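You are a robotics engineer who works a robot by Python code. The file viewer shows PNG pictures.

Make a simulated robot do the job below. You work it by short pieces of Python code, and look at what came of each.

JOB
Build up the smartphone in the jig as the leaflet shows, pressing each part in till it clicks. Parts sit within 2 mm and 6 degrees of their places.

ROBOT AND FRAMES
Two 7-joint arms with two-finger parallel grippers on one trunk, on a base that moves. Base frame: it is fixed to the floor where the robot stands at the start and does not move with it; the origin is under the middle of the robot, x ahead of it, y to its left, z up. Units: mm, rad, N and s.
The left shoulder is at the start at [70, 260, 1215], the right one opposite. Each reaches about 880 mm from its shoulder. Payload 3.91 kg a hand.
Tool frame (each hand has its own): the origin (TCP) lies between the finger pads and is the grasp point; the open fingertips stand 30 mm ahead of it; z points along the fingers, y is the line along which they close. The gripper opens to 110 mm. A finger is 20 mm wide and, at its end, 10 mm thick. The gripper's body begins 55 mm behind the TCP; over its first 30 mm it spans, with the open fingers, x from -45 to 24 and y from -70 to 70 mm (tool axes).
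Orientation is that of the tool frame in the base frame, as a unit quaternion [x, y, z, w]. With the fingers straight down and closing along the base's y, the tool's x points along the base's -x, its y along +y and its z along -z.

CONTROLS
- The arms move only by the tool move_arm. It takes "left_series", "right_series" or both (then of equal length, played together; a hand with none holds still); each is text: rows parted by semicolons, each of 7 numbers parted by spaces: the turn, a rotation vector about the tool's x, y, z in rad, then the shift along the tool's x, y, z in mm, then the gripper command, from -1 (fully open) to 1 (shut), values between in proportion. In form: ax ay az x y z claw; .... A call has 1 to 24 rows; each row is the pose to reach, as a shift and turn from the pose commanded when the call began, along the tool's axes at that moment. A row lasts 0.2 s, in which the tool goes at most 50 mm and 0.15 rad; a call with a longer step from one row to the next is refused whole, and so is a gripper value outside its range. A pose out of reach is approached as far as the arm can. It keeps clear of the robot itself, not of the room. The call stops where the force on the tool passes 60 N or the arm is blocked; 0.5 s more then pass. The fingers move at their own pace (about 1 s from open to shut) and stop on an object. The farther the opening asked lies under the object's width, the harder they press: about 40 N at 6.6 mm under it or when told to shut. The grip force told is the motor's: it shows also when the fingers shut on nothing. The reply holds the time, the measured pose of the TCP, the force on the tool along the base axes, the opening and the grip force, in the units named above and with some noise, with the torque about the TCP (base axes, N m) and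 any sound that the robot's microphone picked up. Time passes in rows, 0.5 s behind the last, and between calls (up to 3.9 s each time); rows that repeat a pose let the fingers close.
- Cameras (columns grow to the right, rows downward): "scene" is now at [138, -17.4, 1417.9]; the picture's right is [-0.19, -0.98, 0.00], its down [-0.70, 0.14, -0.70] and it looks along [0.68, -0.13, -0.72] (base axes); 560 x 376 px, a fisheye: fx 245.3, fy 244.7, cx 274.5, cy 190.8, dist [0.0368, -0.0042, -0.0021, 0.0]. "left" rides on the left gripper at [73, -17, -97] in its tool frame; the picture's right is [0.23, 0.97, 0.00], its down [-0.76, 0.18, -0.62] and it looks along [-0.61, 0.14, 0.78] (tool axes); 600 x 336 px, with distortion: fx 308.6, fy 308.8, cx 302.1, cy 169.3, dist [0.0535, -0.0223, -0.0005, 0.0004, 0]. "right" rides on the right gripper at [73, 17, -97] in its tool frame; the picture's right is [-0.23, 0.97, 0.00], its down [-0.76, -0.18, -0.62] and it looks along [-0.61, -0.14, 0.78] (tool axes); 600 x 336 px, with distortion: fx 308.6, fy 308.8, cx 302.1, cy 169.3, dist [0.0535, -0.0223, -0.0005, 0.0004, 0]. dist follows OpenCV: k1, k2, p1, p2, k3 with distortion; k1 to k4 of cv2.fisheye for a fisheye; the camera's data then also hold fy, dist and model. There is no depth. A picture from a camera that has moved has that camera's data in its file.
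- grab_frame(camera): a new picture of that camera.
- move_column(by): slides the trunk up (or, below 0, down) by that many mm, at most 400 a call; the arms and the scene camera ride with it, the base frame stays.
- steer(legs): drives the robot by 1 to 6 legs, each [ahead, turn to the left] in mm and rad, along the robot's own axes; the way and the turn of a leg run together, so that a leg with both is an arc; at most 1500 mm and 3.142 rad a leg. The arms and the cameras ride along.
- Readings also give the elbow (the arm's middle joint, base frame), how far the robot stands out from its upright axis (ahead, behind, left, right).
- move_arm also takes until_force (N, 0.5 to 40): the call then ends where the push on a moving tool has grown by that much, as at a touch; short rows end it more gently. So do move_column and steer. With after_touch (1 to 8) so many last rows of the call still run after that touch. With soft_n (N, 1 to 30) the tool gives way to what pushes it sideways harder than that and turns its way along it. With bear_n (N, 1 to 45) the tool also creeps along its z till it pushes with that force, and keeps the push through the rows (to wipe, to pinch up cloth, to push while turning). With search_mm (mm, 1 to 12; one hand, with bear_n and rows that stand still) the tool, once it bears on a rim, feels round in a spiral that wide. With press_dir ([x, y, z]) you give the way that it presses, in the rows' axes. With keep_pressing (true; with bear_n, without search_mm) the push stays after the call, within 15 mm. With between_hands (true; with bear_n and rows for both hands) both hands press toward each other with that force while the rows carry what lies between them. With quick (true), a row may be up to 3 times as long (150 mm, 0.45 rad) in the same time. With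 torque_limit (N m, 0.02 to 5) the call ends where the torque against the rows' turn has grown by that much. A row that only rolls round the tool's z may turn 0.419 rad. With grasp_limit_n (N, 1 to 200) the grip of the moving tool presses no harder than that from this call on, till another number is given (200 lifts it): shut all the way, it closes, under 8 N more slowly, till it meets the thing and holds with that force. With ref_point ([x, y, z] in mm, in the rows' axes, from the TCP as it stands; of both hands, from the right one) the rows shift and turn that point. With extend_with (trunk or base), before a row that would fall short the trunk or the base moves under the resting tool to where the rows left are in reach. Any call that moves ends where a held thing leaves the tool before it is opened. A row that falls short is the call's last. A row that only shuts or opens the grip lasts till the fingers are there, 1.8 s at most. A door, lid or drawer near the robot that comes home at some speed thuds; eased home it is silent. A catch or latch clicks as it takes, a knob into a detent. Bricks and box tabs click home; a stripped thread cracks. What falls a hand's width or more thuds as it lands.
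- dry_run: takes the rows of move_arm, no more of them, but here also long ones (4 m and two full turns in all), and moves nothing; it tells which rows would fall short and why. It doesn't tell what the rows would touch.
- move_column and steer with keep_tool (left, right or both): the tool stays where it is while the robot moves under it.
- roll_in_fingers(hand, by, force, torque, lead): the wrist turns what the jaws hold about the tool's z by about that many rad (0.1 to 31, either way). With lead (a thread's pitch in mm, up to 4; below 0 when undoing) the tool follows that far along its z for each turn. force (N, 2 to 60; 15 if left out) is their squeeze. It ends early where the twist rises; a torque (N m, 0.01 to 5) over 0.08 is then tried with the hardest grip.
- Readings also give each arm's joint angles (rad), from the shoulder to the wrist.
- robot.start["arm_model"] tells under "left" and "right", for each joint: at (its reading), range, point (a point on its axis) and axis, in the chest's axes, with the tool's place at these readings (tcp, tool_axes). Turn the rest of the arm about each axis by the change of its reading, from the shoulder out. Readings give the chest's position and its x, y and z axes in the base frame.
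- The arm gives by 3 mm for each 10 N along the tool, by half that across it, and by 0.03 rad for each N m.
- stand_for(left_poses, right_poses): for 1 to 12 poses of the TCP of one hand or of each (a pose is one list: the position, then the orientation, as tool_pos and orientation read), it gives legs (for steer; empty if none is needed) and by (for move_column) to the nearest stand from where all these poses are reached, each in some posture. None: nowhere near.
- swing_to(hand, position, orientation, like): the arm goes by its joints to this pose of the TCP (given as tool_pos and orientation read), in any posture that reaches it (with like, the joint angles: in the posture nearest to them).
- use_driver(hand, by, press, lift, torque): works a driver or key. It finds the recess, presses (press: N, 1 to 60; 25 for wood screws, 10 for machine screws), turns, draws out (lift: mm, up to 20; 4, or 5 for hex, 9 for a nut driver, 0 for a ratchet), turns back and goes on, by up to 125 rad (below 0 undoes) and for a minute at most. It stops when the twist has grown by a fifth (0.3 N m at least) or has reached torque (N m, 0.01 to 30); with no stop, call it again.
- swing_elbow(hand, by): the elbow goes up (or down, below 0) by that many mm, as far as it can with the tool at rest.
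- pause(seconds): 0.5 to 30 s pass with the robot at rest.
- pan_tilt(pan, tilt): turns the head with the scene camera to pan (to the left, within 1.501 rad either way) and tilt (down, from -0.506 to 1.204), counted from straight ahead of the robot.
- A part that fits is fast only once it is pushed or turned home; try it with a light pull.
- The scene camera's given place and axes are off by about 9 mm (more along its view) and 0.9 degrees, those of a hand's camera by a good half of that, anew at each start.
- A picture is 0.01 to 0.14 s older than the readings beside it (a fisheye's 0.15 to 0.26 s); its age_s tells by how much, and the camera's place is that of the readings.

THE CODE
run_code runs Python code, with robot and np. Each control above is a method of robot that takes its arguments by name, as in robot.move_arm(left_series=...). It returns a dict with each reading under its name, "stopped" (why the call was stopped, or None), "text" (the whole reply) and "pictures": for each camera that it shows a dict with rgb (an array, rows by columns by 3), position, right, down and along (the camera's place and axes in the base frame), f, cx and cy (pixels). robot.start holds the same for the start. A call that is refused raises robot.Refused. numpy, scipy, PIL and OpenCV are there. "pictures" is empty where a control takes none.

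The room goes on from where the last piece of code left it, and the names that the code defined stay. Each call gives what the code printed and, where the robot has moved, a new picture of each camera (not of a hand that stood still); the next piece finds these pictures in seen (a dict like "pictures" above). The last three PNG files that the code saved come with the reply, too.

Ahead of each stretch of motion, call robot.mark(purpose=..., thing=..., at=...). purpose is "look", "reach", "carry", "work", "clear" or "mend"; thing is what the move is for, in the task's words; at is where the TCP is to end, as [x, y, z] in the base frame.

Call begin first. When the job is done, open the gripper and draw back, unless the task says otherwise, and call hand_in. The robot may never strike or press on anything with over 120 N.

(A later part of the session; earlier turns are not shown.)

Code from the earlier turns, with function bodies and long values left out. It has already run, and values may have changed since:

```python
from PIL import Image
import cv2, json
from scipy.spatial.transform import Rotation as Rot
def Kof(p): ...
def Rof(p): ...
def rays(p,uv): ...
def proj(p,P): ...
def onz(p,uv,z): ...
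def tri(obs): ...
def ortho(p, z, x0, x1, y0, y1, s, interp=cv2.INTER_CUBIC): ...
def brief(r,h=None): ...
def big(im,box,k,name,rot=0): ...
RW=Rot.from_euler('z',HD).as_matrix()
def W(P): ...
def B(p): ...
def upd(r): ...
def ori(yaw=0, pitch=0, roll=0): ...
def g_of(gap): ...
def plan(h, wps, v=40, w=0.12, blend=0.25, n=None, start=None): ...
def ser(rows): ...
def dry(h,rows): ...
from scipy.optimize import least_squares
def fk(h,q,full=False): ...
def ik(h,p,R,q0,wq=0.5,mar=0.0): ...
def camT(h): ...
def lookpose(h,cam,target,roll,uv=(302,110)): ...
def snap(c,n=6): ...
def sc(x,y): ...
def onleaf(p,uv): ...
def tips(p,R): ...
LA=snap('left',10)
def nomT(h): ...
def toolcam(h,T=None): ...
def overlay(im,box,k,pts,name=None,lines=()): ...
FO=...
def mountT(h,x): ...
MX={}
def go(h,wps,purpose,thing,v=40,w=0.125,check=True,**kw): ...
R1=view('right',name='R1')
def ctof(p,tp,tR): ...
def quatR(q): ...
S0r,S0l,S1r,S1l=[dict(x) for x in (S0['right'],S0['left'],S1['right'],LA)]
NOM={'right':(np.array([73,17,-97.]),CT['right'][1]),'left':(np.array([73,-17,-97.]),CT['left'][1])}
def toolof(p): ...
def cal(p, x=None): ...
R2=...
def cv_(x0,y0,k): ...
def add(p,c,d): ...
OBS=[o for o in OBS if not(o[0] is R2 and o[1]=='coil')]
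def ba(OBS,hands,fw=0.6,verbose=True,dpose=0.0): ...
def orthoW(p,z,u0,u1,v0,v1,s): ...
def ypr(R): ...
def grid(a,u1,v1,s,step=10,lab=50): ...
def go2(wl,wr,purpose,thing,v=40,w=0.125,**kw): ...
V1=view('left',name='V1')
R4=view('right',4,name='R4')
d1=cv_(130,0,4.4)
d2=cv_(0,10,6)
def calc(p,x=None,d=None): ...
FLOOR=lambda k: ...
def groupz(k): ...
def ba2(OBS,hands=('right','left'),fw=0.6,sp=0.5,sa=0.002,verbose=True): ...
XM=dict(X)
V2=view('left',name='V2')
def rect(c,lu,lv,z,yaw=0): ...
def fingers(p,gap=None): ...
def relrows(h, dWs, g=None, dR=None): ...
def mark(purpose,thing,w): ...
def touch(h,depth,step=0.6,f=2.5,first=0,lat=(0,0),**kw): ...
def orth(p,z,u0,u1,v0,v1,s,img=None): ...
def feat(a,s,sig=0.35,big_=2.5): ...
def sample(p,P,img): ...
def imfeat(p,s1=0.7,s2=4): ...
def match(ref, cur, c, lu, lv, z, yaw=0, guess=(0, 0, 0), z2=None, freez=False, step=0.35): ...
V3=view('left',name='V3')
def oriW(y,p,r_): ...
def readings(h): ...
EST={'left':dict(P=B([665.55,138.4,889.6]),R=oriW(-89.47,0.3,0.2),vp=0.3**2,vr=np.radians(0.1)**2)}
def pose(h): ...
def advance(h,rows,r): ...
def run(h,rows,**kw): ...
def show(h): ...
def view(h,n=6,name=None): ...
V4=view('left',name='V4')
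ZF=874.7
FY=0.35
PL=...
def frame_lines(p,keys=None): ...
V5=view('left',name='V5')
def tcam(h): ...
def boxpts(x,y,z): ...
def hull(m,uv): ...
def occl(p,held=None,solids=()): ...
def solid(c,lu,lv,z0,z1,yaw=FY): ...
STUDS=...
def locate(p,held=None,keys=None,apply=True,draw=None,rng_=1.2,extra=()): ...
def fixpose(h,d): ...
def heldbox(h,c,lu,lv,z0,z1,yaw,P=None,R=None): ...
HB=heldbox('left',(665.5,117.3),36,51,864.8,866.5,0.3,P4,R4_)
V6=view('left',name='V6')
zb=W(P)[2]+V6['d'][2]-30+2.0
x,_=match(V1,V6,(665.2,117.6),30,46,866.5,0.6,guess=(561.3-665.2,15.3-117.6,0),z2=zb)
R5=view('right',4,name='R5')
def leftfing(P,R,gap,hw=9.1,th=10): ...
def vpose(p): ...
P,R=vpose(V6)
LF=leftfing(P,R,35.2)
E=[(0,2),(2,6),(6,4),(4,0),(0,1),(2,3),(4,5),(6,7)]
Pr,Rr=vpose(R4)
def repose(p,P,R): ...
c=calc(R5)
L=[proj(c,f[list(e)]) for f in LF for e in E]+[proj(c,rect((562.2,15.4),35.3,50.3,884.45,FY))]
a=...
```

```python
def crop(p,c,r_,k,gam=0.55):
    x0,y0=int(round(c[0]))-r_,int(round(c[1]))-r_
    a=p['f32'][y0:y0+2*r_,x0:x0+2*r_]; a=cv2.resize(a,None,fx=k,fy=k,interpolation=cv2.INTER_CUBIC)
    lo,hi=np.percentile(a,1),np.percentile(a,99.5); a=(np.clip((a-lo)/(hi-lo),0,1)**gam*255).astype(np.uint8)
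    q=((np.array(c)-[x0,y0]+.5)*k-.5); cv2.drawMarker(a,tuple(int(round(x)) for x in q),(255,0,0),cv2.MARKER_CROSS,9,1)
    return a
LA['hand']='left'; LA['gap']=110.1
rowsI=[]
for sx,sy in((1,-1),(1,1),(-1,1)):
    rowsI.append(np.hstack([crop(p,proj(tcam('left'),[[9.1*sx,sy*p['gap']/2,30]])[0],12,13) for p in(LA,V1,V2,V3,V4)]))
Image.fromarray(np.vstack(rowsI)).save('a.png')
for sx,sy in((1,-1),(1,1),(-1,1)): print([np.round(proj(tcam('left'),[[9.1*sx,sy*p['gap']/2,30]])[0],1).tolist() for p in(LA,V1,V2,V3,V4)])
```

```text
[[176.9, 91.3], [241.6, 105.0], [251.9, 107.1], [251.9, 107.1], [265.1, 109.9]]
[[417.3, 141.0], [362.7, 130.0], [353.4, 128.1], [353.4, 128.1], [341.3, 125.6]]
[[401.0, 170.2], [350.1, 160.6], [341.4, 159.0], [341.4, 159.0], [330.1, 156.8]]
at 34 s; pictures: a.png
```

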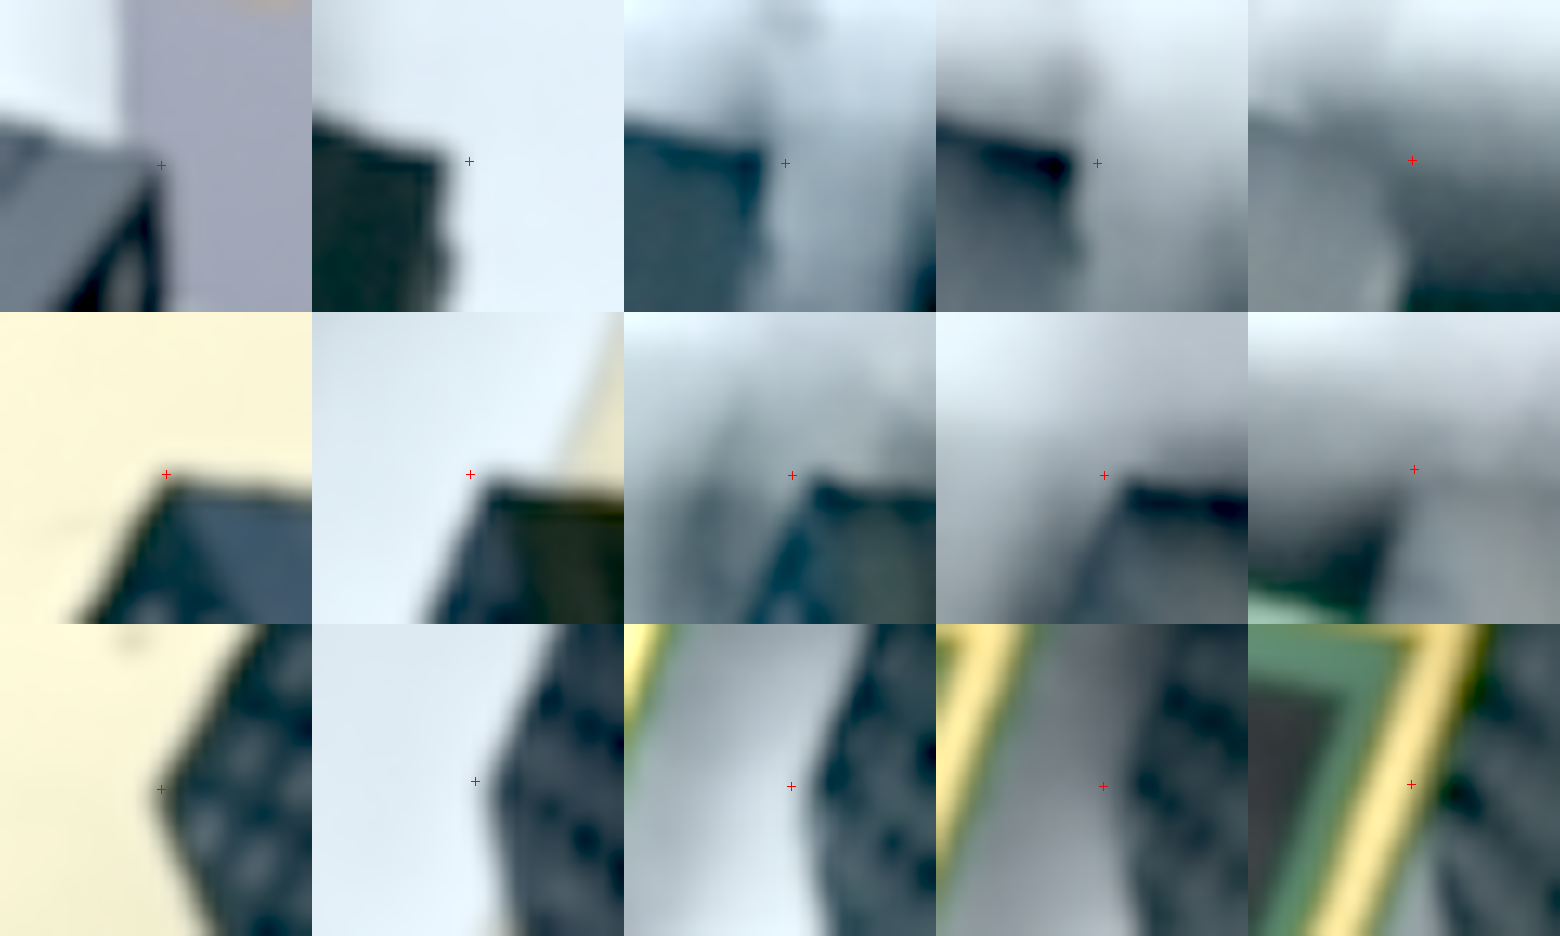

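```python
tl=tcam('left')
FRAW={'right':[((1,-1,110.3),(172.3,114.8)),((-1,-1,110.3),(192.4,148.9)),((1,1,110.3),(437.8,52.1)),((-1,1,110.3),(435.8,96.7))],'left':[((-1,-1,110.1),(178.1,128.9))]}
offs={(1,-1):[(0,-.8),(-1.3,-.75),(-1.35,-1.0)],(1,1):[(0,-.3),(1.2,-.2),(1.45,-.05)],(-1,1):[(-.8,.6),(.7,1.0),(.9,1.0)]}
for (sx,sy),o in offs.items():
    for g,dd in zip((110.1,55.9,46.9),o): FRAW['left'].append(((sx,sy,g),tuple(proj(tl,[[9.1*sx,sy*g/2,30]])[0]+dd)))
def setFO(hw,de):
    for h in FRAW: FO[h]=[((a[0]*hw,a[1]*(a[2]/2+de),30),b) for a,b in FRAW[h]]
def ff(x):
    setFO(x[6],x[7]); t,Rc=NOM['left']; p=toolcam('left',(t+x[:3],Rc@Rot.from_rotvec(x[3:6]).as_matrix()))
    return np.r_[(proj(p,[a for a,b in FO['left']])-np.array([b for a,b in FO['left']])).ravel()/.3,(x[3:6]-MX['left'][3:])/0.003]
s=least_squares(ff,np.r_[MX['left'],9.1,1],x_scale='jac'); print(s.x[:3],np.degrees(s.x[3:6]),s.x[6:],s.fun*.3)
HW,DE=s.x[6:]; setFO(HW,DE)
# pseudo observations for the newer left views
def pix_from_match(ref,cur,c,lu,lv,z,yaw,pts,**k):
    x,q=match(ref,cur,c,lu,lv,z,yaw,freez=True,**k); R=Rot.from_euler('z',x[2],degrees=True).as_matrix(); cc=np.array([c[0],c[1],z])
    return proj(calc(cur),(np.array(pts)-cc)@R.T+cc+[x[0],x[1],x[3]])
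mk=['mNL','mFL','mFR','mNR']; mp=onz(calc(V1),[u for p,k,u in OBS if p is V1 and k in mk],866.5)
OB2=list(OBS)
for v in (V2,V3):
    for k,u in zip(mk,pix_from_match(V1,v,(665.2,117.6),33,48,866.5,0.6,mp)): OB2.append((v,k,u))
    for nm,c in(('camA',(598.66,103.26,870.94)),('camB',(598.41,148.2,870.46))):
        x,q=match(V1,v,c[:2],7,7,c[2],guess=(-1,0,0)); print(v['name'],nm,x,q); OB2.append((v,nm,proj(calc(v),[[c[0]+x[0],c[1]+x[1],c[2]]])[0]))
add(V1,d1,dict(dust=(686,175))); OB2.append(OBS[-1]); OB2+=[(V2,'dust',np.array(cv_(200,30,7)(372,462))),(V3,'dust',np.array(cv_(210,80,7)(275,97)))]
nm={'batt':'t','board':'b','camA':'a','camB':'B','camC':'C'}
def corners(k): v=PL[k]; return dict(zip([nm[k]+x for x in('FL','FR','NR','NL')],rect(v[:2],v[2],v[3],ZF,FY)[:4]))
CN={a:b for k in nm for a,b in corners(k).items()}
for v in (V5,V6):
    for k in('tFL','tNL','tNR','bNL','CFL','CFR','CNL','CNR','BFL','BFR','BNL','BNR','aNL','aNR','aFR'): OB2.append((v,k,proj(calc(v),CN[k])[0]))
for k,u in dict(s5=(181,173),s6=(246,404),s7=(298,599),s9=(73,467),s2=(1273,737),jFL=(1538,296)).items(): OB2.append((V5,k,np.array(cv_(0,0,3.9)(*u))))
for v in (V5,V6): repose(v,*v['rep'])
M,X,vs,D=ba2(OB2,sp=0.8,sa=0.0025,fw=0.4)
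for k in X: print(k,X[k],end='; ')
```

```text
[5.07 0.5  0.87] [-0.07 -0.16 -0.1 ] [9.72 1.22] [-0.05 -0.24  0.09  0.22  0.04 -0.08 -0.12  0.14 -0.01 -0.15  0.05 -0.03  0.02 -0.14  0.09  0.18 -0.09  0.03 -0.06  0.08 -0.03  0.09 -0.02]
V2 camA [-0.78 -0.05 13.68] 0.9245206897680197
V2 camB [ -2.49  -1.17 -11.68] 0.3453251821299692
V3 camA [-2.06 -0.18 11.45] 0.9176489294507444
V3 camB [ 0.06  1.66 -0.31] 0.39705291628923145
cost 325.715881779147
right [-11.15  -3.61   4.49] [-0.16  0.3   0.68] sd [0.28 0.31 0.24] [0.11 0.11 0.08] 
  fing [-0.14 -1.   -0.04  0.24  0.09 -0.14  0.04  0.61]
left [4.89 0.24 0.88] [-0.04 -0.05 -0.1 ] sd [0.31 0.33 0.26] [0.13 0.11 0.07] 
  fing [-0.19 -0.3   0.01  0.09  0.04 -0.15 -0.11  0.07 -0.04 -0.14  0.08 -0.04  0.05 -0.15  0.03  0.19 -0.11  0.04 -0.08  0.08]
R2 23 sd [0.26 0.22] d [-2.03  0.56 -0.44] [-0.05  0.06 -0.02]
R3 26 sd [0.35 0.29] d [-0.22  0.93  0.27] [ 0.14 -0.08  0.27]
R1 25 sd [0.34 0.35] d [-0.57  0.11 -0.42] [ 0.1  -0.   -0.04]
None 9 sd [0.25 0.26] d [-0.73 -0.34 -0.04] [-0.12  0.1  -0.07]
R4 22 sd [0.37 0.67] d [-0.69 -0.04 -0.12] [-0.08  0.05  0.27]
V1 23 sd [0.19 0.21] d [-0.38 -0.05  0.25] [-0.03  0.03  0.05]
S1l 14 sd [0.19 0.32] d [ 0.73  0.27 -0.01] [ 0.06 -0.06  0.04]
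V2 7 sd [1.47 0.74] d [ 0.59 -0.14 -0.52] [-0.19 -0.15 -0.23]
V3 7 sd [1.73 1.91] d [2.02 0.14 0.19] [0.24 0.11 0.15]
V5 21 sd [0.13 0.13] d [ 0.67 -0.44  1.26] [ 0.01  0.05 -0.03]
V6 15 sd [0.15 0.1 ] d [ 0.61 -1.02 -0.26] [ 0.01 -0.01  0.06]
{'floor': np.float64(876.12), 'bz': np.float64(862.36), 'j': np.float64(872.12), 'mb': np.float64(868.06), 'stud': np.float64(880.51), 'u': np.float64(867.84)}
BFL [569.26  56.79 876.1 ]; BFR [569.29  45.09 876.05]; BNL [557.55  56.92 876.23]; BNR [557.7   45.1  876.13]; CFL [555.33  55.69 876.04]; CFR [555.24  45.91 876.05]; CNL [545.41  55.73 876.12]; CNR [545.54  45.94 876.15]; aFR [585.71  43.8  876.11]; aNL [571.13  58.23 876.16]; aNR [571.33  43.81 876.17]; bFL [579.08  41.84 876.16]; bNL [541.71  41.87 876.15]; bNR [541.9  -10.41 876.13]; bz1 [522.19  91.61 862.35]; bz2 [524.23 106.53 862.37]; bz3 [526.24 119.56 862.36]; camA [597.88 104.21 872.66]; camB [597.47 149.32 871.59]; coil [529.29 -71.48 867.76]; dust [639.94 149.56 856.31]; eNL [581.05  22.18 876.14]; ear [548.   109.02 870.4 ]; fNL [580.96  37.75 876.12]; jFL [598.01  69.31 872.11]; jFR [598.47 -21.44 872.1 ]; jNR [418.84 -22.51 872.15]; mFL [682.12 144.48 868.08]; mFR [682.85  93.65 868.1 ]; mNL [646.82 143.7  868.06]; mNR [647.38  93.35 868.  ]; s1 [584.51  24.04 880.54]; s2 [584.71   0.04 880.48]; s3 [540.57  20.63 880.45]; s4 [540.77  -5.25 880.55]; s5 [450.62  49.94 880.48]; s6 [450.88  22.71 880.44]; s7 [451.14  -6.03 880.57]; s8 [428.74  37.4  880.49]; s9 [429.09   8.94 880.57]; tFL [538.4   55.37 876.09]; tFR [538.72  -8.23 876.09]; tNL [452.87  54.79 876.12]; tNR [453.22  -9.05 876.1 ]; uFL [688.82  50.56 867.85]; uFR [689.2   25.14 867.83]; uNL [668.41  50.36 867.84]; uNR [667.91  24.61 867.86]; ug [658.61  12.36 867.84];
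at 34 s; pictures: none, as the robot has not moved
```

```python
MX.update(M)
OB2=[o for o in OB2 if not(o[1]=='camB' and (o[0] is V2 or o[0] is V3)) and o[1]!='dust']
M,X,vs,D=ba2(OB2,sp=0.8,sa=0.0025,fw=0.4)
MX.update(M)
for q,d in zip(vs,D): q['d']=d
ks=[k for k in X if k in XM and (FLOOR(k) or groupz(k)=='stud')]
A=np.array([XM[k][:2] for k in ks]); Bn=np.array([X[k][:2] for k in ks]); a=A[:,0]+1j*A[:,1]; b=Bn[:,0]+1j*Bn[:,1]
m=np.vdot(a-a.mean(),b-b.mean())/np.vdot(a-a.mean(),a-a.mean()); print('scale',abs(m),'rot',np.degrees(np.angle(m)),'res',np.abs(m*(a-a.mean())+b.mean()-b).std())
def tr(u,v): z=m*(u+1j*v-a.mean())+b.mean(); return (round(z.real,2),round(z.imag,2))
for v in (V3,V6): print(v['name'],W(vpose(v)[0]),ypr(vpose(v)[1]))
for k in ('mFL','mFR','mNL','mNR','camA','camB','ear','coil','bz1'): print(k,X[k])
print({k:tr(*v[:2]) for k,v in PL.items()})
```

```text
cost 183.77303534133668
right [-11.16  -3.62   4.48] [-0.16  0.3   0.68] sd [0.28 0.31 0.24] [0.11 0.11 0.08] 
  fing [-0.14 -1.   -0.04  0.25  0.09 -0.15  0.04  0.61]
left [4.87 0.21 0.87] [-0.03 -0.04 -0.09] sd [0.31 0.33 0.26] [0.13 0.11 0.07] 
  fing [-0.19 -0.29  0.01  0.1   0.05 -0.14 -0.1   0.08 -0.04 -0.15  0.08 -0.04  0.05 -0.15  0.03  0.18 -0.11  0.04 -0.08  0.08]
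R2 23 sd [0.26 0.22] d [-2.04  0.55 -0.46] [-0.05  0.06 -0.02]
R3 26 sd [0.35 0.29] d [-0.22  0.92  0.25] [ 0.14 -0.08  0.27]
R1 25 sd [0.34 0.35] d [-0.56  0.1  -0.42] [ 0.1  -0.   -0.04]
None 9 sd [0.25 0.26] d [-0.72 -0.34 -0.05] [-0.12  0.1  -0.08]
R4 22 sd [0.37 0.66] d [-0.67 -0.04 -0.13] [-0.08  0.06  0.28]
V1 22 sd [0.18 0.2 ] d [-0.38 -0.1   0.25] [-0.02  0.03  0.05]
S1l 14 sd [0.2 0.3] d [0.8  0.25 0.01] [ 0.05 -0.05  0.02]
V2 5 sd [0.07 0.06] d [ 0.53 -0.26 -0.26] [ 0.02 -0.04 -0.06]
V3 5 sd [0.06 0.04] d [1.98 0.37 0.01] [ 0.01 -0.01  0.01]
V5 21 sd [0.13 0.13] d [ 0.67 -0.45  1.24] [ 0.01  0.06 -0.03]
V6 15 sd [0.15 0.1 ] d [ 0.61 -1.02 -0.28] [ 0.   -0.01  0.07]
{'floor': np.float64(876.09), 'bz': np.float64(862.34), 'j': np.float64(872.1), 'mb': np.float64(867.99), 'stud': np.float64(880.48), 'u': np.float64(867.83)}
scale 1.0063284574495794 rot 0.1363836185537317 res 0.07490969179087016
V3 [665.35 138.15 889.8 ] [-89.52   0.31   0.23]
V6 [561.47  36.48 911.83] [-89.39  -0.1    0.27]
mFL [682.11 144.47 868.01]
mFR [682.85  93.6  868.03]
mNL [646.78 143.68 867.98]
mNR [647.35  93.3  867.93]
camA [597.84 104.2  872.65]
camB [597.51 149.38 872.07]
ear [548.   109.   870.38]
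coil [529.29 -71.5  867.74]
bz1 [522.19  91.59 862.33]
{'board': (np.float64(560.59), np.float64(15.64)), 'camA': (np.float64(578.47), np.float64(51.01)), 'camB': (np.float64(563.37), np.float64(50.97)), 'camC': (np.float64(550.39), np.float64(50.84)), 'front': (np.float64(584.65), np.float64(34.07)), 'ear': (np.float64(584.7), np.float64(13.94)), 'batt': (np.float64(495.87), np.float64(23.14)), 'spk': (np.float64(439.41), np.float64(43.43)), 'sub': (np.float64(439.73), np.float64(14.45)), 'motor': (np.float64(445.02), np.float64(-7.48)), 'red': (np.float64(434.55), np.float64(-6.9))}
at 34 s; pictures: none, as the robot has not moved
```

```python
sc_=abs(m); PL={k:(float(tr(*v[:2])[0]),float(tr(*v[:2])[1]),v[2]*sc_,v[3]*sc_) for k,v in PL.items()}
STUDS=[tuple(map(float,tr(*s))) for s in STUDS]; ZF=876.1; FY=0.49; XM=dict(X)
RIM=[solid(tr(510,60.2),166,1.8,875.5,882,FY),solid(tr(510,-13.2),166,1.8,875.5,882,FY),solid(tr(591,23.8),1.8,75,875.5,882,FY),solid(tr(428.4,23),1.8,75,875.5,882,FY)]
def solid(c,lu,lv,z0,z1,yaw=None):
    yaw=FY if yaw is None else yaw
    return np.r_[rect(c,lu,lv,z0,yaw)[:4],rect(c,lu,lv,z1,yaw)[:4]]
MBc=np.mean([X[k] for k in mk],0); print('board ref',MBc)
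MBy=np.degrees(np.mean([np.arctan2(*(X['mFL']-X['mNL'])[[1,0]]),np.arctan2(*(X['mFR']-X['mNR'])[[1,0]]),np.arctan2(X['mFR'][0]-X['mFL'][0],X['mFL'][1]-X['mFR'][1]),np.arctan2(X['mNR'][0]-X['mNL'][0],X['mNL'][1]-X['mNR'][1])])); print(MBy)
def board_in(v,zb):
    x,q=match(V1,v,MBc[:2],30,46,868.0,MBy,guess=(560.6-MBc[0],15.6-MBc[1],0),z2=zb); print('board at',MBc[:2]+x[:2],'yaw %.2f'%(MBy+x[2]),'q %.2f'%q); return MBc[:2]+x[:2]
P,R=vpose(V6); EST['left'].update(P=P,R=R); repose(V6,P,R)
HB=heldbox('left',(561.7,14.6),36,51,884,886,0.5)
locate(V6,HB); show('left'); bb=board_in(V6,W(pose('left')[0])[2]-30+3.9)
lat=np.array(PL['board'][:2])-bb+[-0.15,0]; print(lat)
mark('carry','main board',[560.3,37.4,906])
r2=run('left',relrows('left',[[lat[0],lat[1],0.5],[lat[0],lat[1],0.5]]+[[lat[0],lat[1],-z] for z in np.arange(0,8,0.5)]),until_force=3); show('left')
V7=view('left',name='V7'); locate(V7,HB); show('left'); board_in(V7,W(pose('left')[0])[2]-30+3.9)
overlay(V7['rgb'],(200,60,400,230),6,[],'a.png',lines=frame_lines(V7))
```

```text
board ref [664.77 118.76 867.99]
0.80687849900272
locate n 124 (u 51 ) rms 0.11 d [-0.04  0.02  0.12] [ 0.12 -0.02  0.09]
left W [561.43  36.49 911.95] ypr [-89.3    0.02   0.29] inn [ 0.62 -0.28  0.24] F [-0.3, 1.1, 0.5] gap 35.2 gf 9.4 t 33.5 STOP stopped in row 5 (left hand): the force on the tool changed 
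board at [561.54  15.7 ] yaw 0.61 q 0.95
[-1.1  -0.06]
left W [560.35  36.42 911.35] ypr [-89.34  -0.     0.3 ] inn [ 0.4  -0.42 -0.1 ] F [-0.5, 0.6, 2.3] gap 35.2 gf 10.0 t 35.2 STOP stopped in row 6 (left hand): the force on the tool changed 
locate n 127 (u 51 ) rms 0.11 d [0.49 0.13 0.57] [ 0.06 -0.01  0.04]
left W [560.84  36.55 911.92] ypr [-89.31   0.06   0.32] inn [ 0.4  -0.42 -0.1 ] F [-0.5, 0.6, 2.3] gap 35.2 gf 10.0 t 35.2 STOP stopped in row 6 (left hand): the force on the tool changed 
board at [560.95  15.78] yaw 0.59 q 0.95
at 35 s; pictures: scene, a.png
```

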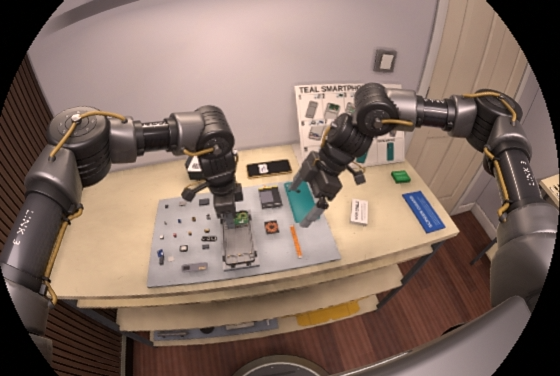

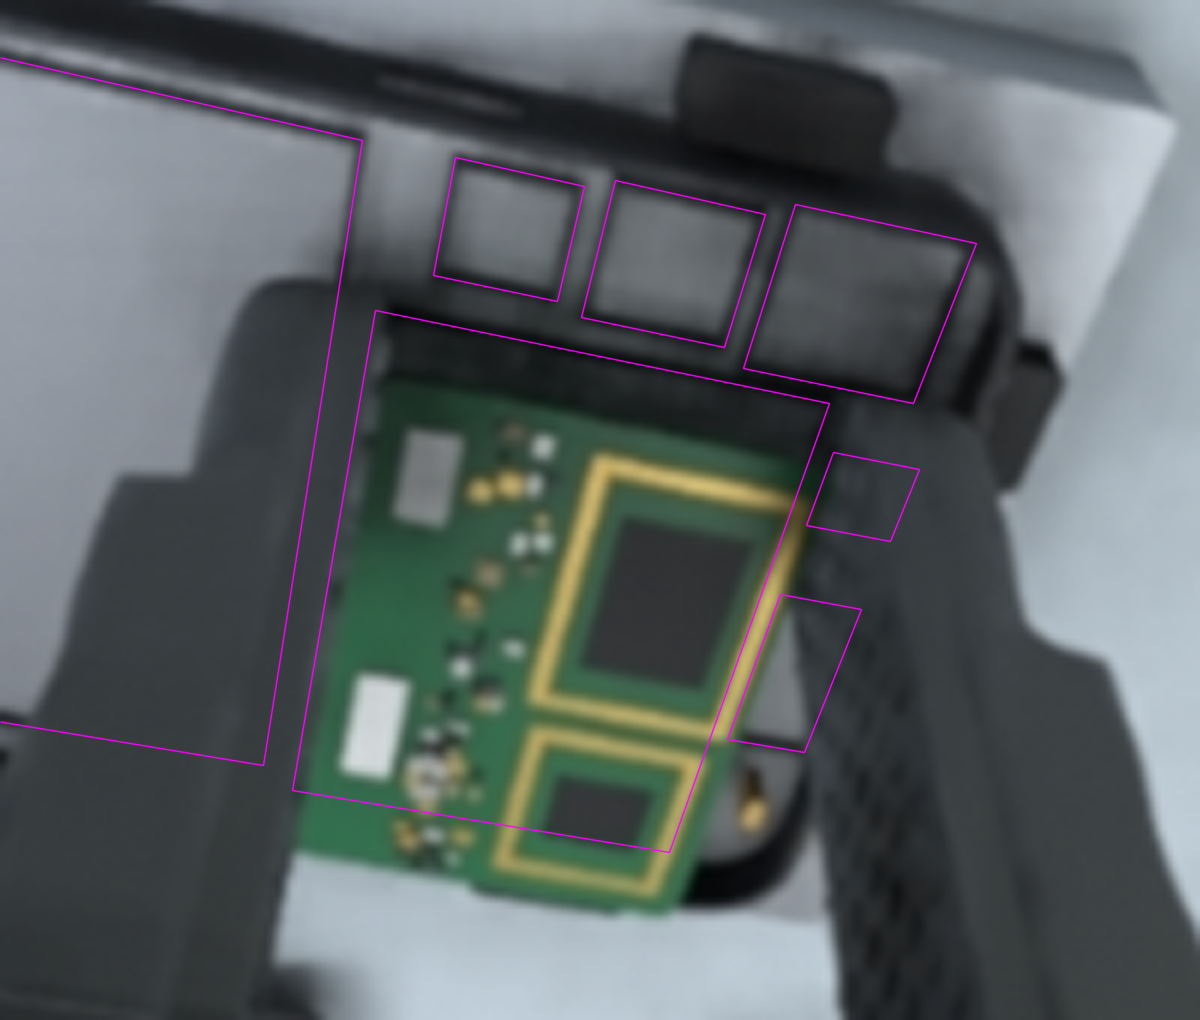

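```python
a=[grid(orth(p,881.8,575,600,-20,65,15),600,65,15,step=1,lab=5) for p in (R2,R1,V5)]
Image.fromarray(np.vstack(a)).save('a.png')
```

```text
at 35 s; pictures: a.png
```

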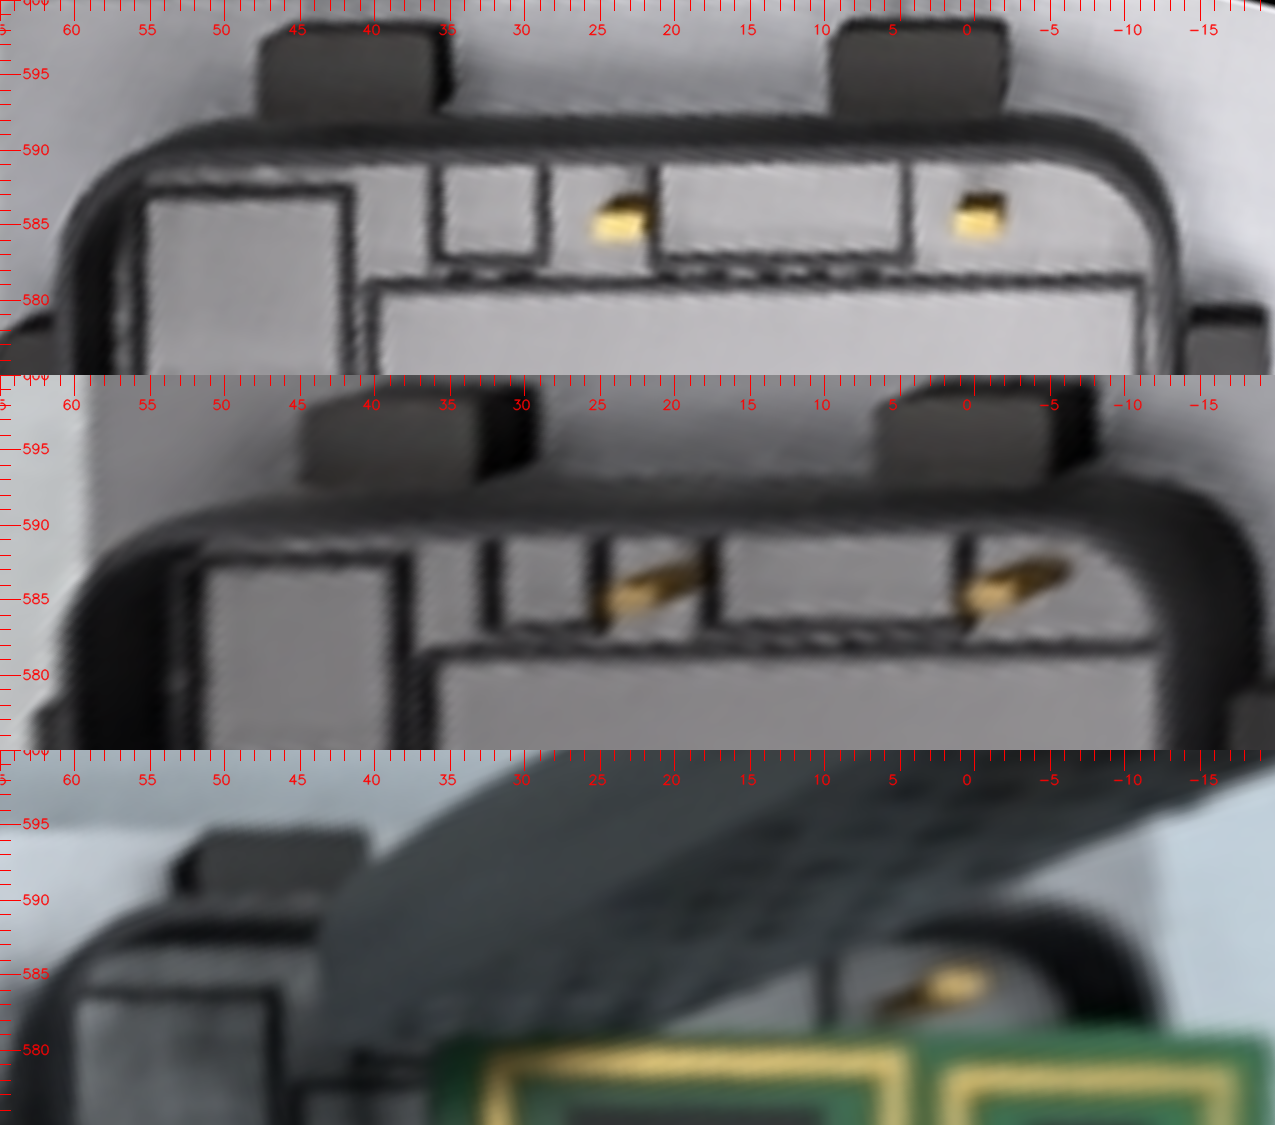

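```python
mark('carry','main board',[559.9,36.4,906.5])
lat=(-1.1,-0.1)
r2=run('left',relrows('left',[[lat[0],lat[1],1.2],[lat[0],lat[1],1.2]]+[[lat[0],lat[1],-z] for z in np.arange(-0.5,7.6,0.5)]),until_force=3); show('left')
V8=view('left',name='V8'); locate(V8,HB); show('left'); board_in(V8,W(pose('left')[0])[2]-30+3.9)
overlay(V8['rgb'],(200,60,400,230),6,[],'a.png',lines=frame_lines(V8))
```

```text
left W [559.75  36.46 906.81] ypr [-89.33   0.02   0.29] inn [ 0.19  0.24 -0.12] F [-0.5, 0.0, 0.6] gap 35.2 gf 9.6 t 39.0 STOP stopped in row 16 (left hand): the force on the tool changed
locate n 113 (u 48 ) rms 0.12 d [-0.41 -0.2   0.53] [0.07 0.01 0.09]
left W [559.34  36.26 907.34] ypr [-89.23   0.09   0.28] inn [ 0.19  0.24 -0.12] F [-0.5, 0.0, 0.6] gap 35.2 gf 9.6 t 39.0 STOP stopped in row 16 (left hand): the force on the tool changed
board at [559.47  15.51] yaw 0.68 q 0.94
at 39 s; pictures: scene, left, a.png
```

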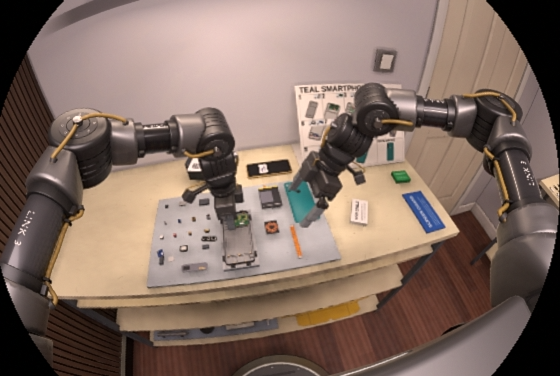

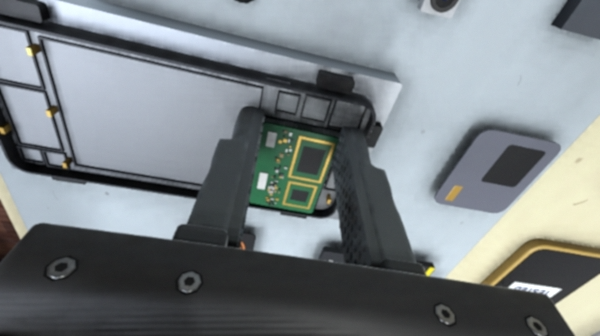

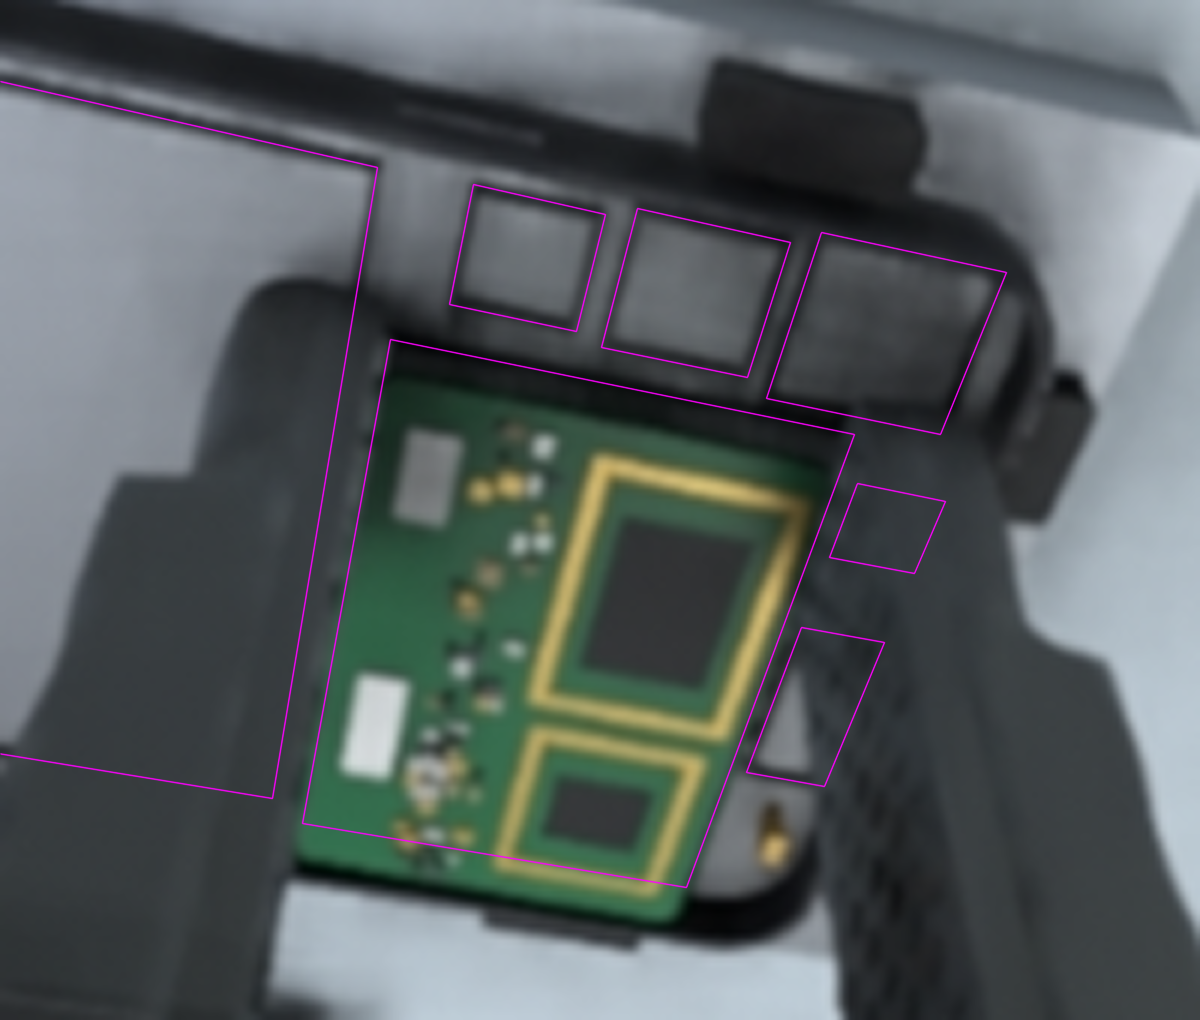

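```python
mark('carry','main board',[560.2,36.4,906.5])
lat=(0.9,0.1)
r2=run('left',relrows('left',[[lat[0],lat[1],0.8],[lat[0],lat[1],0.8]]+[[lat[0],lat[1],-z] for z in np.arange(-0.4,2.9,0.4)]),until_force=3.5); show('left')
V9=view('left',name='V9'); locate(V9,HB); show('left'); board_in(V9,W(pose('left')[0])[2]-30+3.9)
```

```text
left W [560.22  36.43 906.19] ypr [-89.28   0.05   0.28] inn [-0.47  1.52 -0.65] F [-0.2, 0.6, 0.9] gap 35.2 gf 9.6 t 41.0 STOP stopped in row 8 (left hand): the force on the tool changed 
locate n 120 (u 48 ) rms 0.11 d [-0.21  0.48  1.04] [0.04 0.03 0.02]
left W [560.01  36.91 907.23] ypr [-89.26   0.1    0.25] inn [-0.47  1.52 -0.65] F [-0.2, 0.6, 0.9] gap 35.2 gf 9.6 t 41.0 STOP stopped in row 8 (left hand): the force on the tool changed 
board at [560.11  16.17] yaw 0.67 q 0.94
at 41 s; pictures: scene
```

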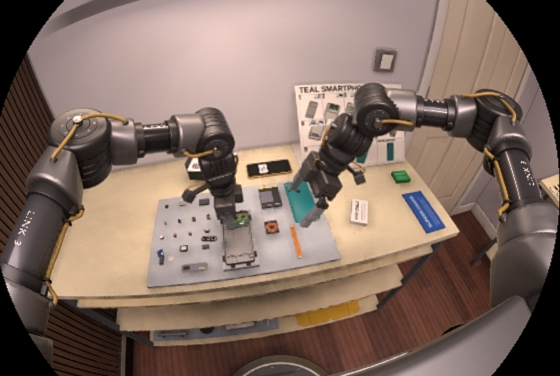

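```python
mark('carry','main board',[560,22,920])
go_=g_of(38.6)
run('left',relrows('left',[[0,-.5,.4],[0,-.5,.4],[0,-.5,.4],[-1,-.5,2],[-1,-.5,7],[-.5,-3,12],[0,-9,13.5],[0,-14,13.5],[0,-15,13.5]],g=[1,1,go_,go_,go_,go_,go_,go_,go_])); show('left')
V10=view('left',name='V10'); locate(V10,None,extra=[solid(PL['board'][:2],37,52,876,878)]); show('left'); board_in(V10,877)
print(match(V1,V10,MBc[:2],30,46,868.0,MBy,guess=(560.6-MBc[0],15.6-MBc[1],0),z2=877,freez=True)[0]+np.r_[MBc[:2],MBy,877])
overlay(V10['rgb'],(200,30,400,200),7,[],'a.png',lines=frame_lines(V10))
```

```text
left W [560.03  21.93 920.68] ypr [-89.31   0.06   0.26] inn [ 0.44  0.36 -0.85] F [0.2, -0.2, -0.4] gap 38.4 gf 0.0 t 43.0 
locate n 121 (u 60 ) rms 0.09 d [0.15 0.15 0.05] [ 0.03 -0.03  0.05]
left W [560.18  22.08 920.73] ypr [-89.26   0.09   0.29] inn [ 0.44  0.36 -0.85] F [0.2, -0.2, -0.4] gap 38.4 gf 0.0 t 43.0 
board at [560.3   15.06] yaw 1.11 q 0.94
[560.22  15.51   1.08 877.78]
at 43 s; pictures: scene, left, a.png
```

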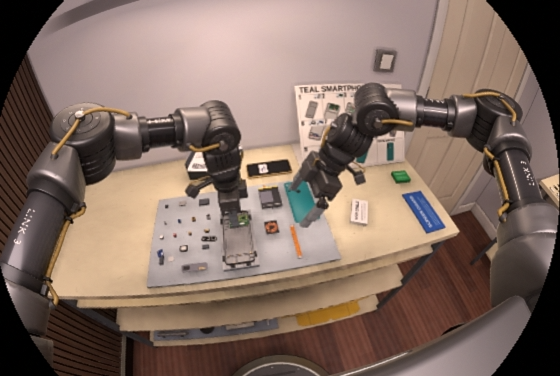

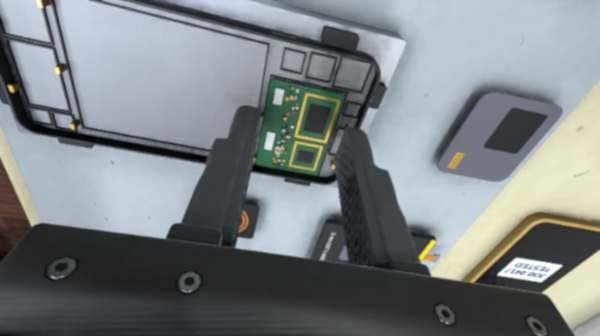

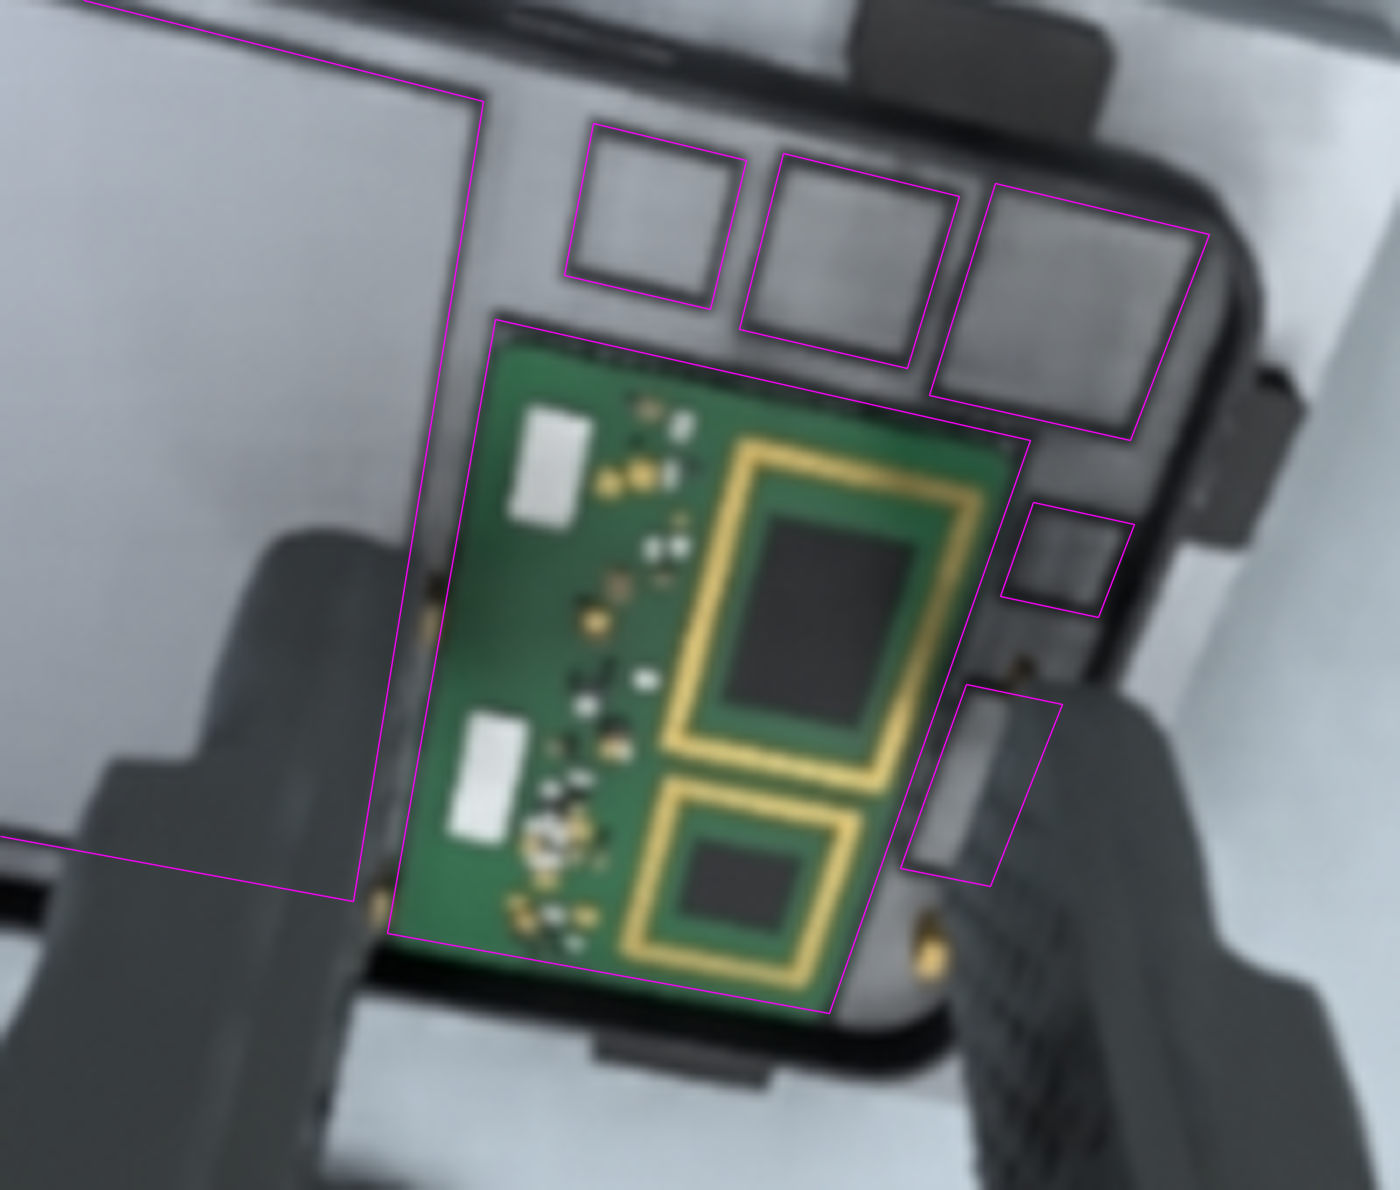

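```python
mark('work','main board',[560.4,15.6,907])
rows=[[0.1,-3.5,-1],[0.2,-6.5,-2.5],[0.2,-6.5,-2.5],[0.2,-6.5,-7],[0.2,-6.5,-10.5]]+[[0.2,-6.5,-z] for z in np.arange(11.3,23,0.8)]
r2=run('left',relrows('left',rows,g=[0.7]+[1]*(len(rows)-1)),until_force=18); show('left'); print(r2['text'])
```

```text
>> heard: snap
left W [560.36  15.54 906.81] ypr [-89.33   0.11   0.11] inn [-0.37 -0.75  1.37] F [0.1, 0.4, -0.5] gap 0.3 gf 0.0 t 45.9 STOP stopped in row 12 (left hand): the force on the tool changed
time_s: 45.9
left_tool_pos: [708.7, -193.5, 907.0]
left_orientation: [0.826, 0.564, -0.002, -0.005]
left_wrist_force: [0.1, 0.4, -0.5]
left_moment: [0.01, 0.0, 0.01]
left_finger_gap: 0.3
left_grasp_force: 0.0
left_joint angles: [1.688, -0.059, -1.983, 1.257, -1.208, 0.246, 1.342]
left_elbow: [672.4, 29.9, 1247.8]
right_tool_pos: [607.5, -330.0, 983.7]
right_orientation: [-0.545, 0.803, 0.137, 0.199]
right_wrist_force: [0.4, 0.3, 0.1]
right_moment: [0.01, 0.03, -0.01]
right_finger_gap: 110.3
right_grasp_force: 0.1
right_joint angles: [1.738, 0.665, -1.826, 1.876, -0.922, 0.243, 1.279]
right_elbow: [364.6, -578.8, 1259.3]
left joints allow a turn about the tool's z of: [4.712, -1.745]
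trunk travel left (down, up): [-727.0, 213.0]
robot x, y, heading: [183.5, -1.6, -0.378]
stands out: [618.0, 284.0, 323.0, 542.0]
chest position: [184.2, -1.3, 1216.6]
chest axes: [[0.9292, -0.3696, -0.001], [0.3696, 0.9292, 0.0002], [0.0008, -0.0006, 1.0]]
head pan, tilt: [-0.195, 0.801]
heard: snap
stopped in row 12 (left hand): the force on the tool changed by as much as was asked; the commanded pose now lies on the row's line, as far along as the tool got
at 46 s; pictures: scene, left
```

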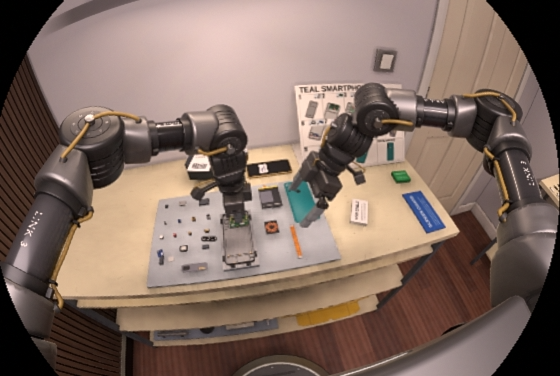

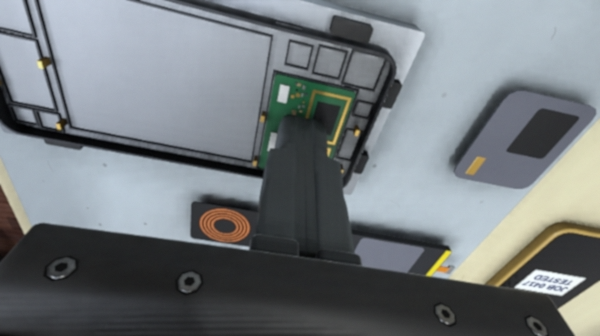

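```python
PLACED=[solid(PL['board'][:2],36,51,876,877.8)]
V11=view('left',name='V11'); locate(V11,None); show('left')
a=[grid(orth(p,868,650,690,165,215,14),690,215,14,step=1,lab=10) for p in (S1l,V2)]
b=[grid(orth(p,877.3,538,585,-14,45,12),585,45,12,step=1,lab=10) for p in (V10,V11)]
Image.fromarray(np.hstack(a)).save('a.png'); Image.fromarray(np.hstack(b)).save('b.png')
```

```text
locate n 90 (u 51 ) rms 0.22 d [-1.52 -1.13  0.12] [ 0.04 -1.23  0.27]
left W [558.84  14.4  906.93] ypr [-89.06   0.13   1.34] inn [-0.37 -0.75  1.37] F [0.1, 0.4, -0.5] gap 0.3 gf 0.0 t 45.9 STOP stopped in row 12 (left hand): the force on the tool changed
at 46 s; pictures: a.png, b.png
```

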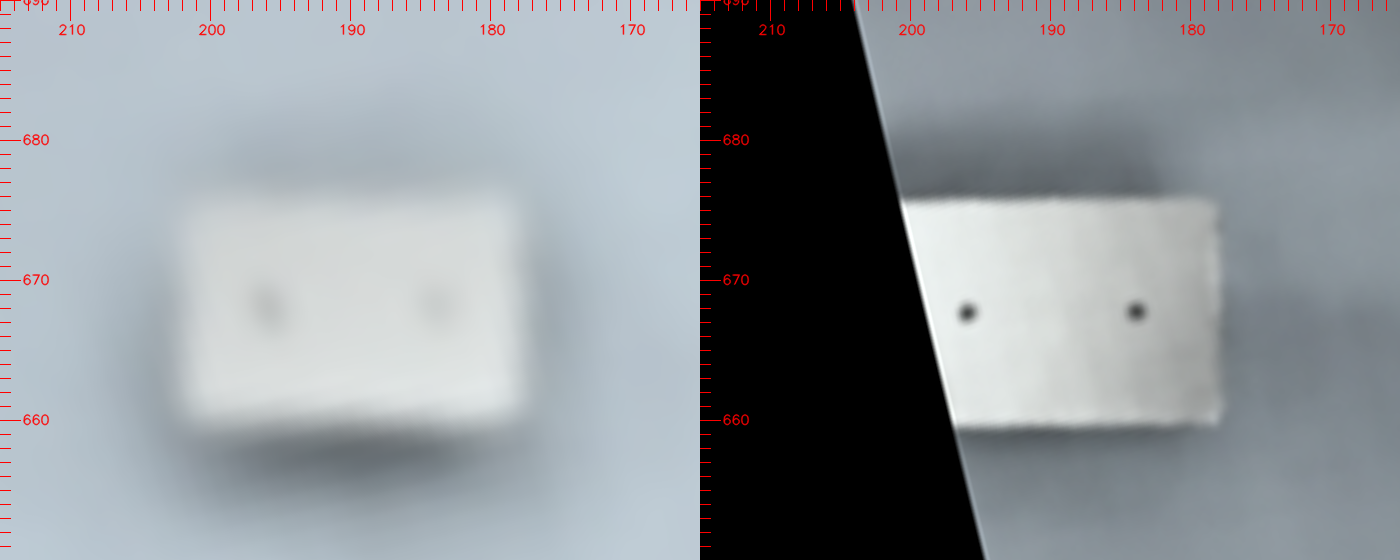

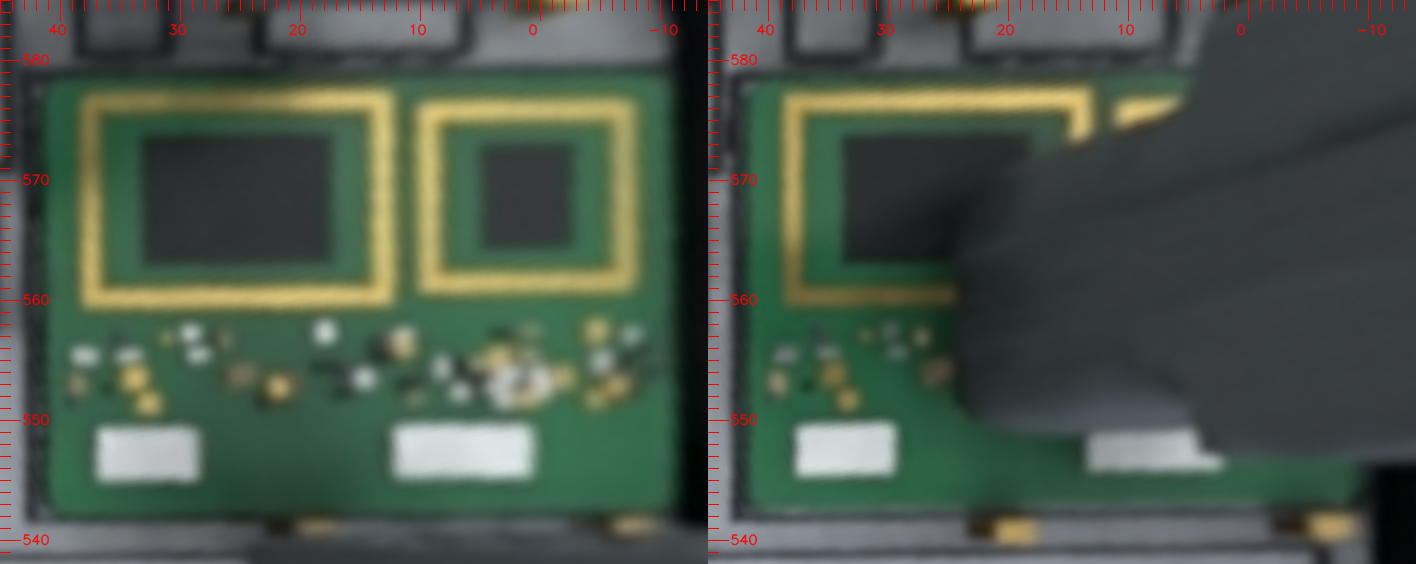

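```python
e=EST['left']; e['P']=B([560.3,15.4,907.0]); e['R']=oriW(-89.3,0.09,0.29); e['vp']=0.5**2; e['vr']=np.radians(.1)**2
def vert(p,top,bot,zb=860):
    c=calc(p); b=onz(c,[bot],zb)[0]; zs=np.arange(0,15,.05); e=np.linalg.norm(proj(c,b+np.outer(zs,[0,0,1]))-top,axis=1); return b,zs[e.argmin()],e.min()
print(vert(V1,d2(108,122),d2(158,107)),vert(V1,d2(172,326),d2(217,300)))
big(V5['rgb'],(390,0,600,60),7,'a.png'); big(R5['rgb'],(195,150,330,215),11,'b.png',2)
```

```text
(array([502.47, 122.43, 860.  ]), np.float64(6.15), np.float64(0.7302541652197254)) (array([502.53, 104.58, 860.  ]), np.float64(6.4), np.float64(0.37592853195763515))
at 46 s; pictures: a.png, b.png
```

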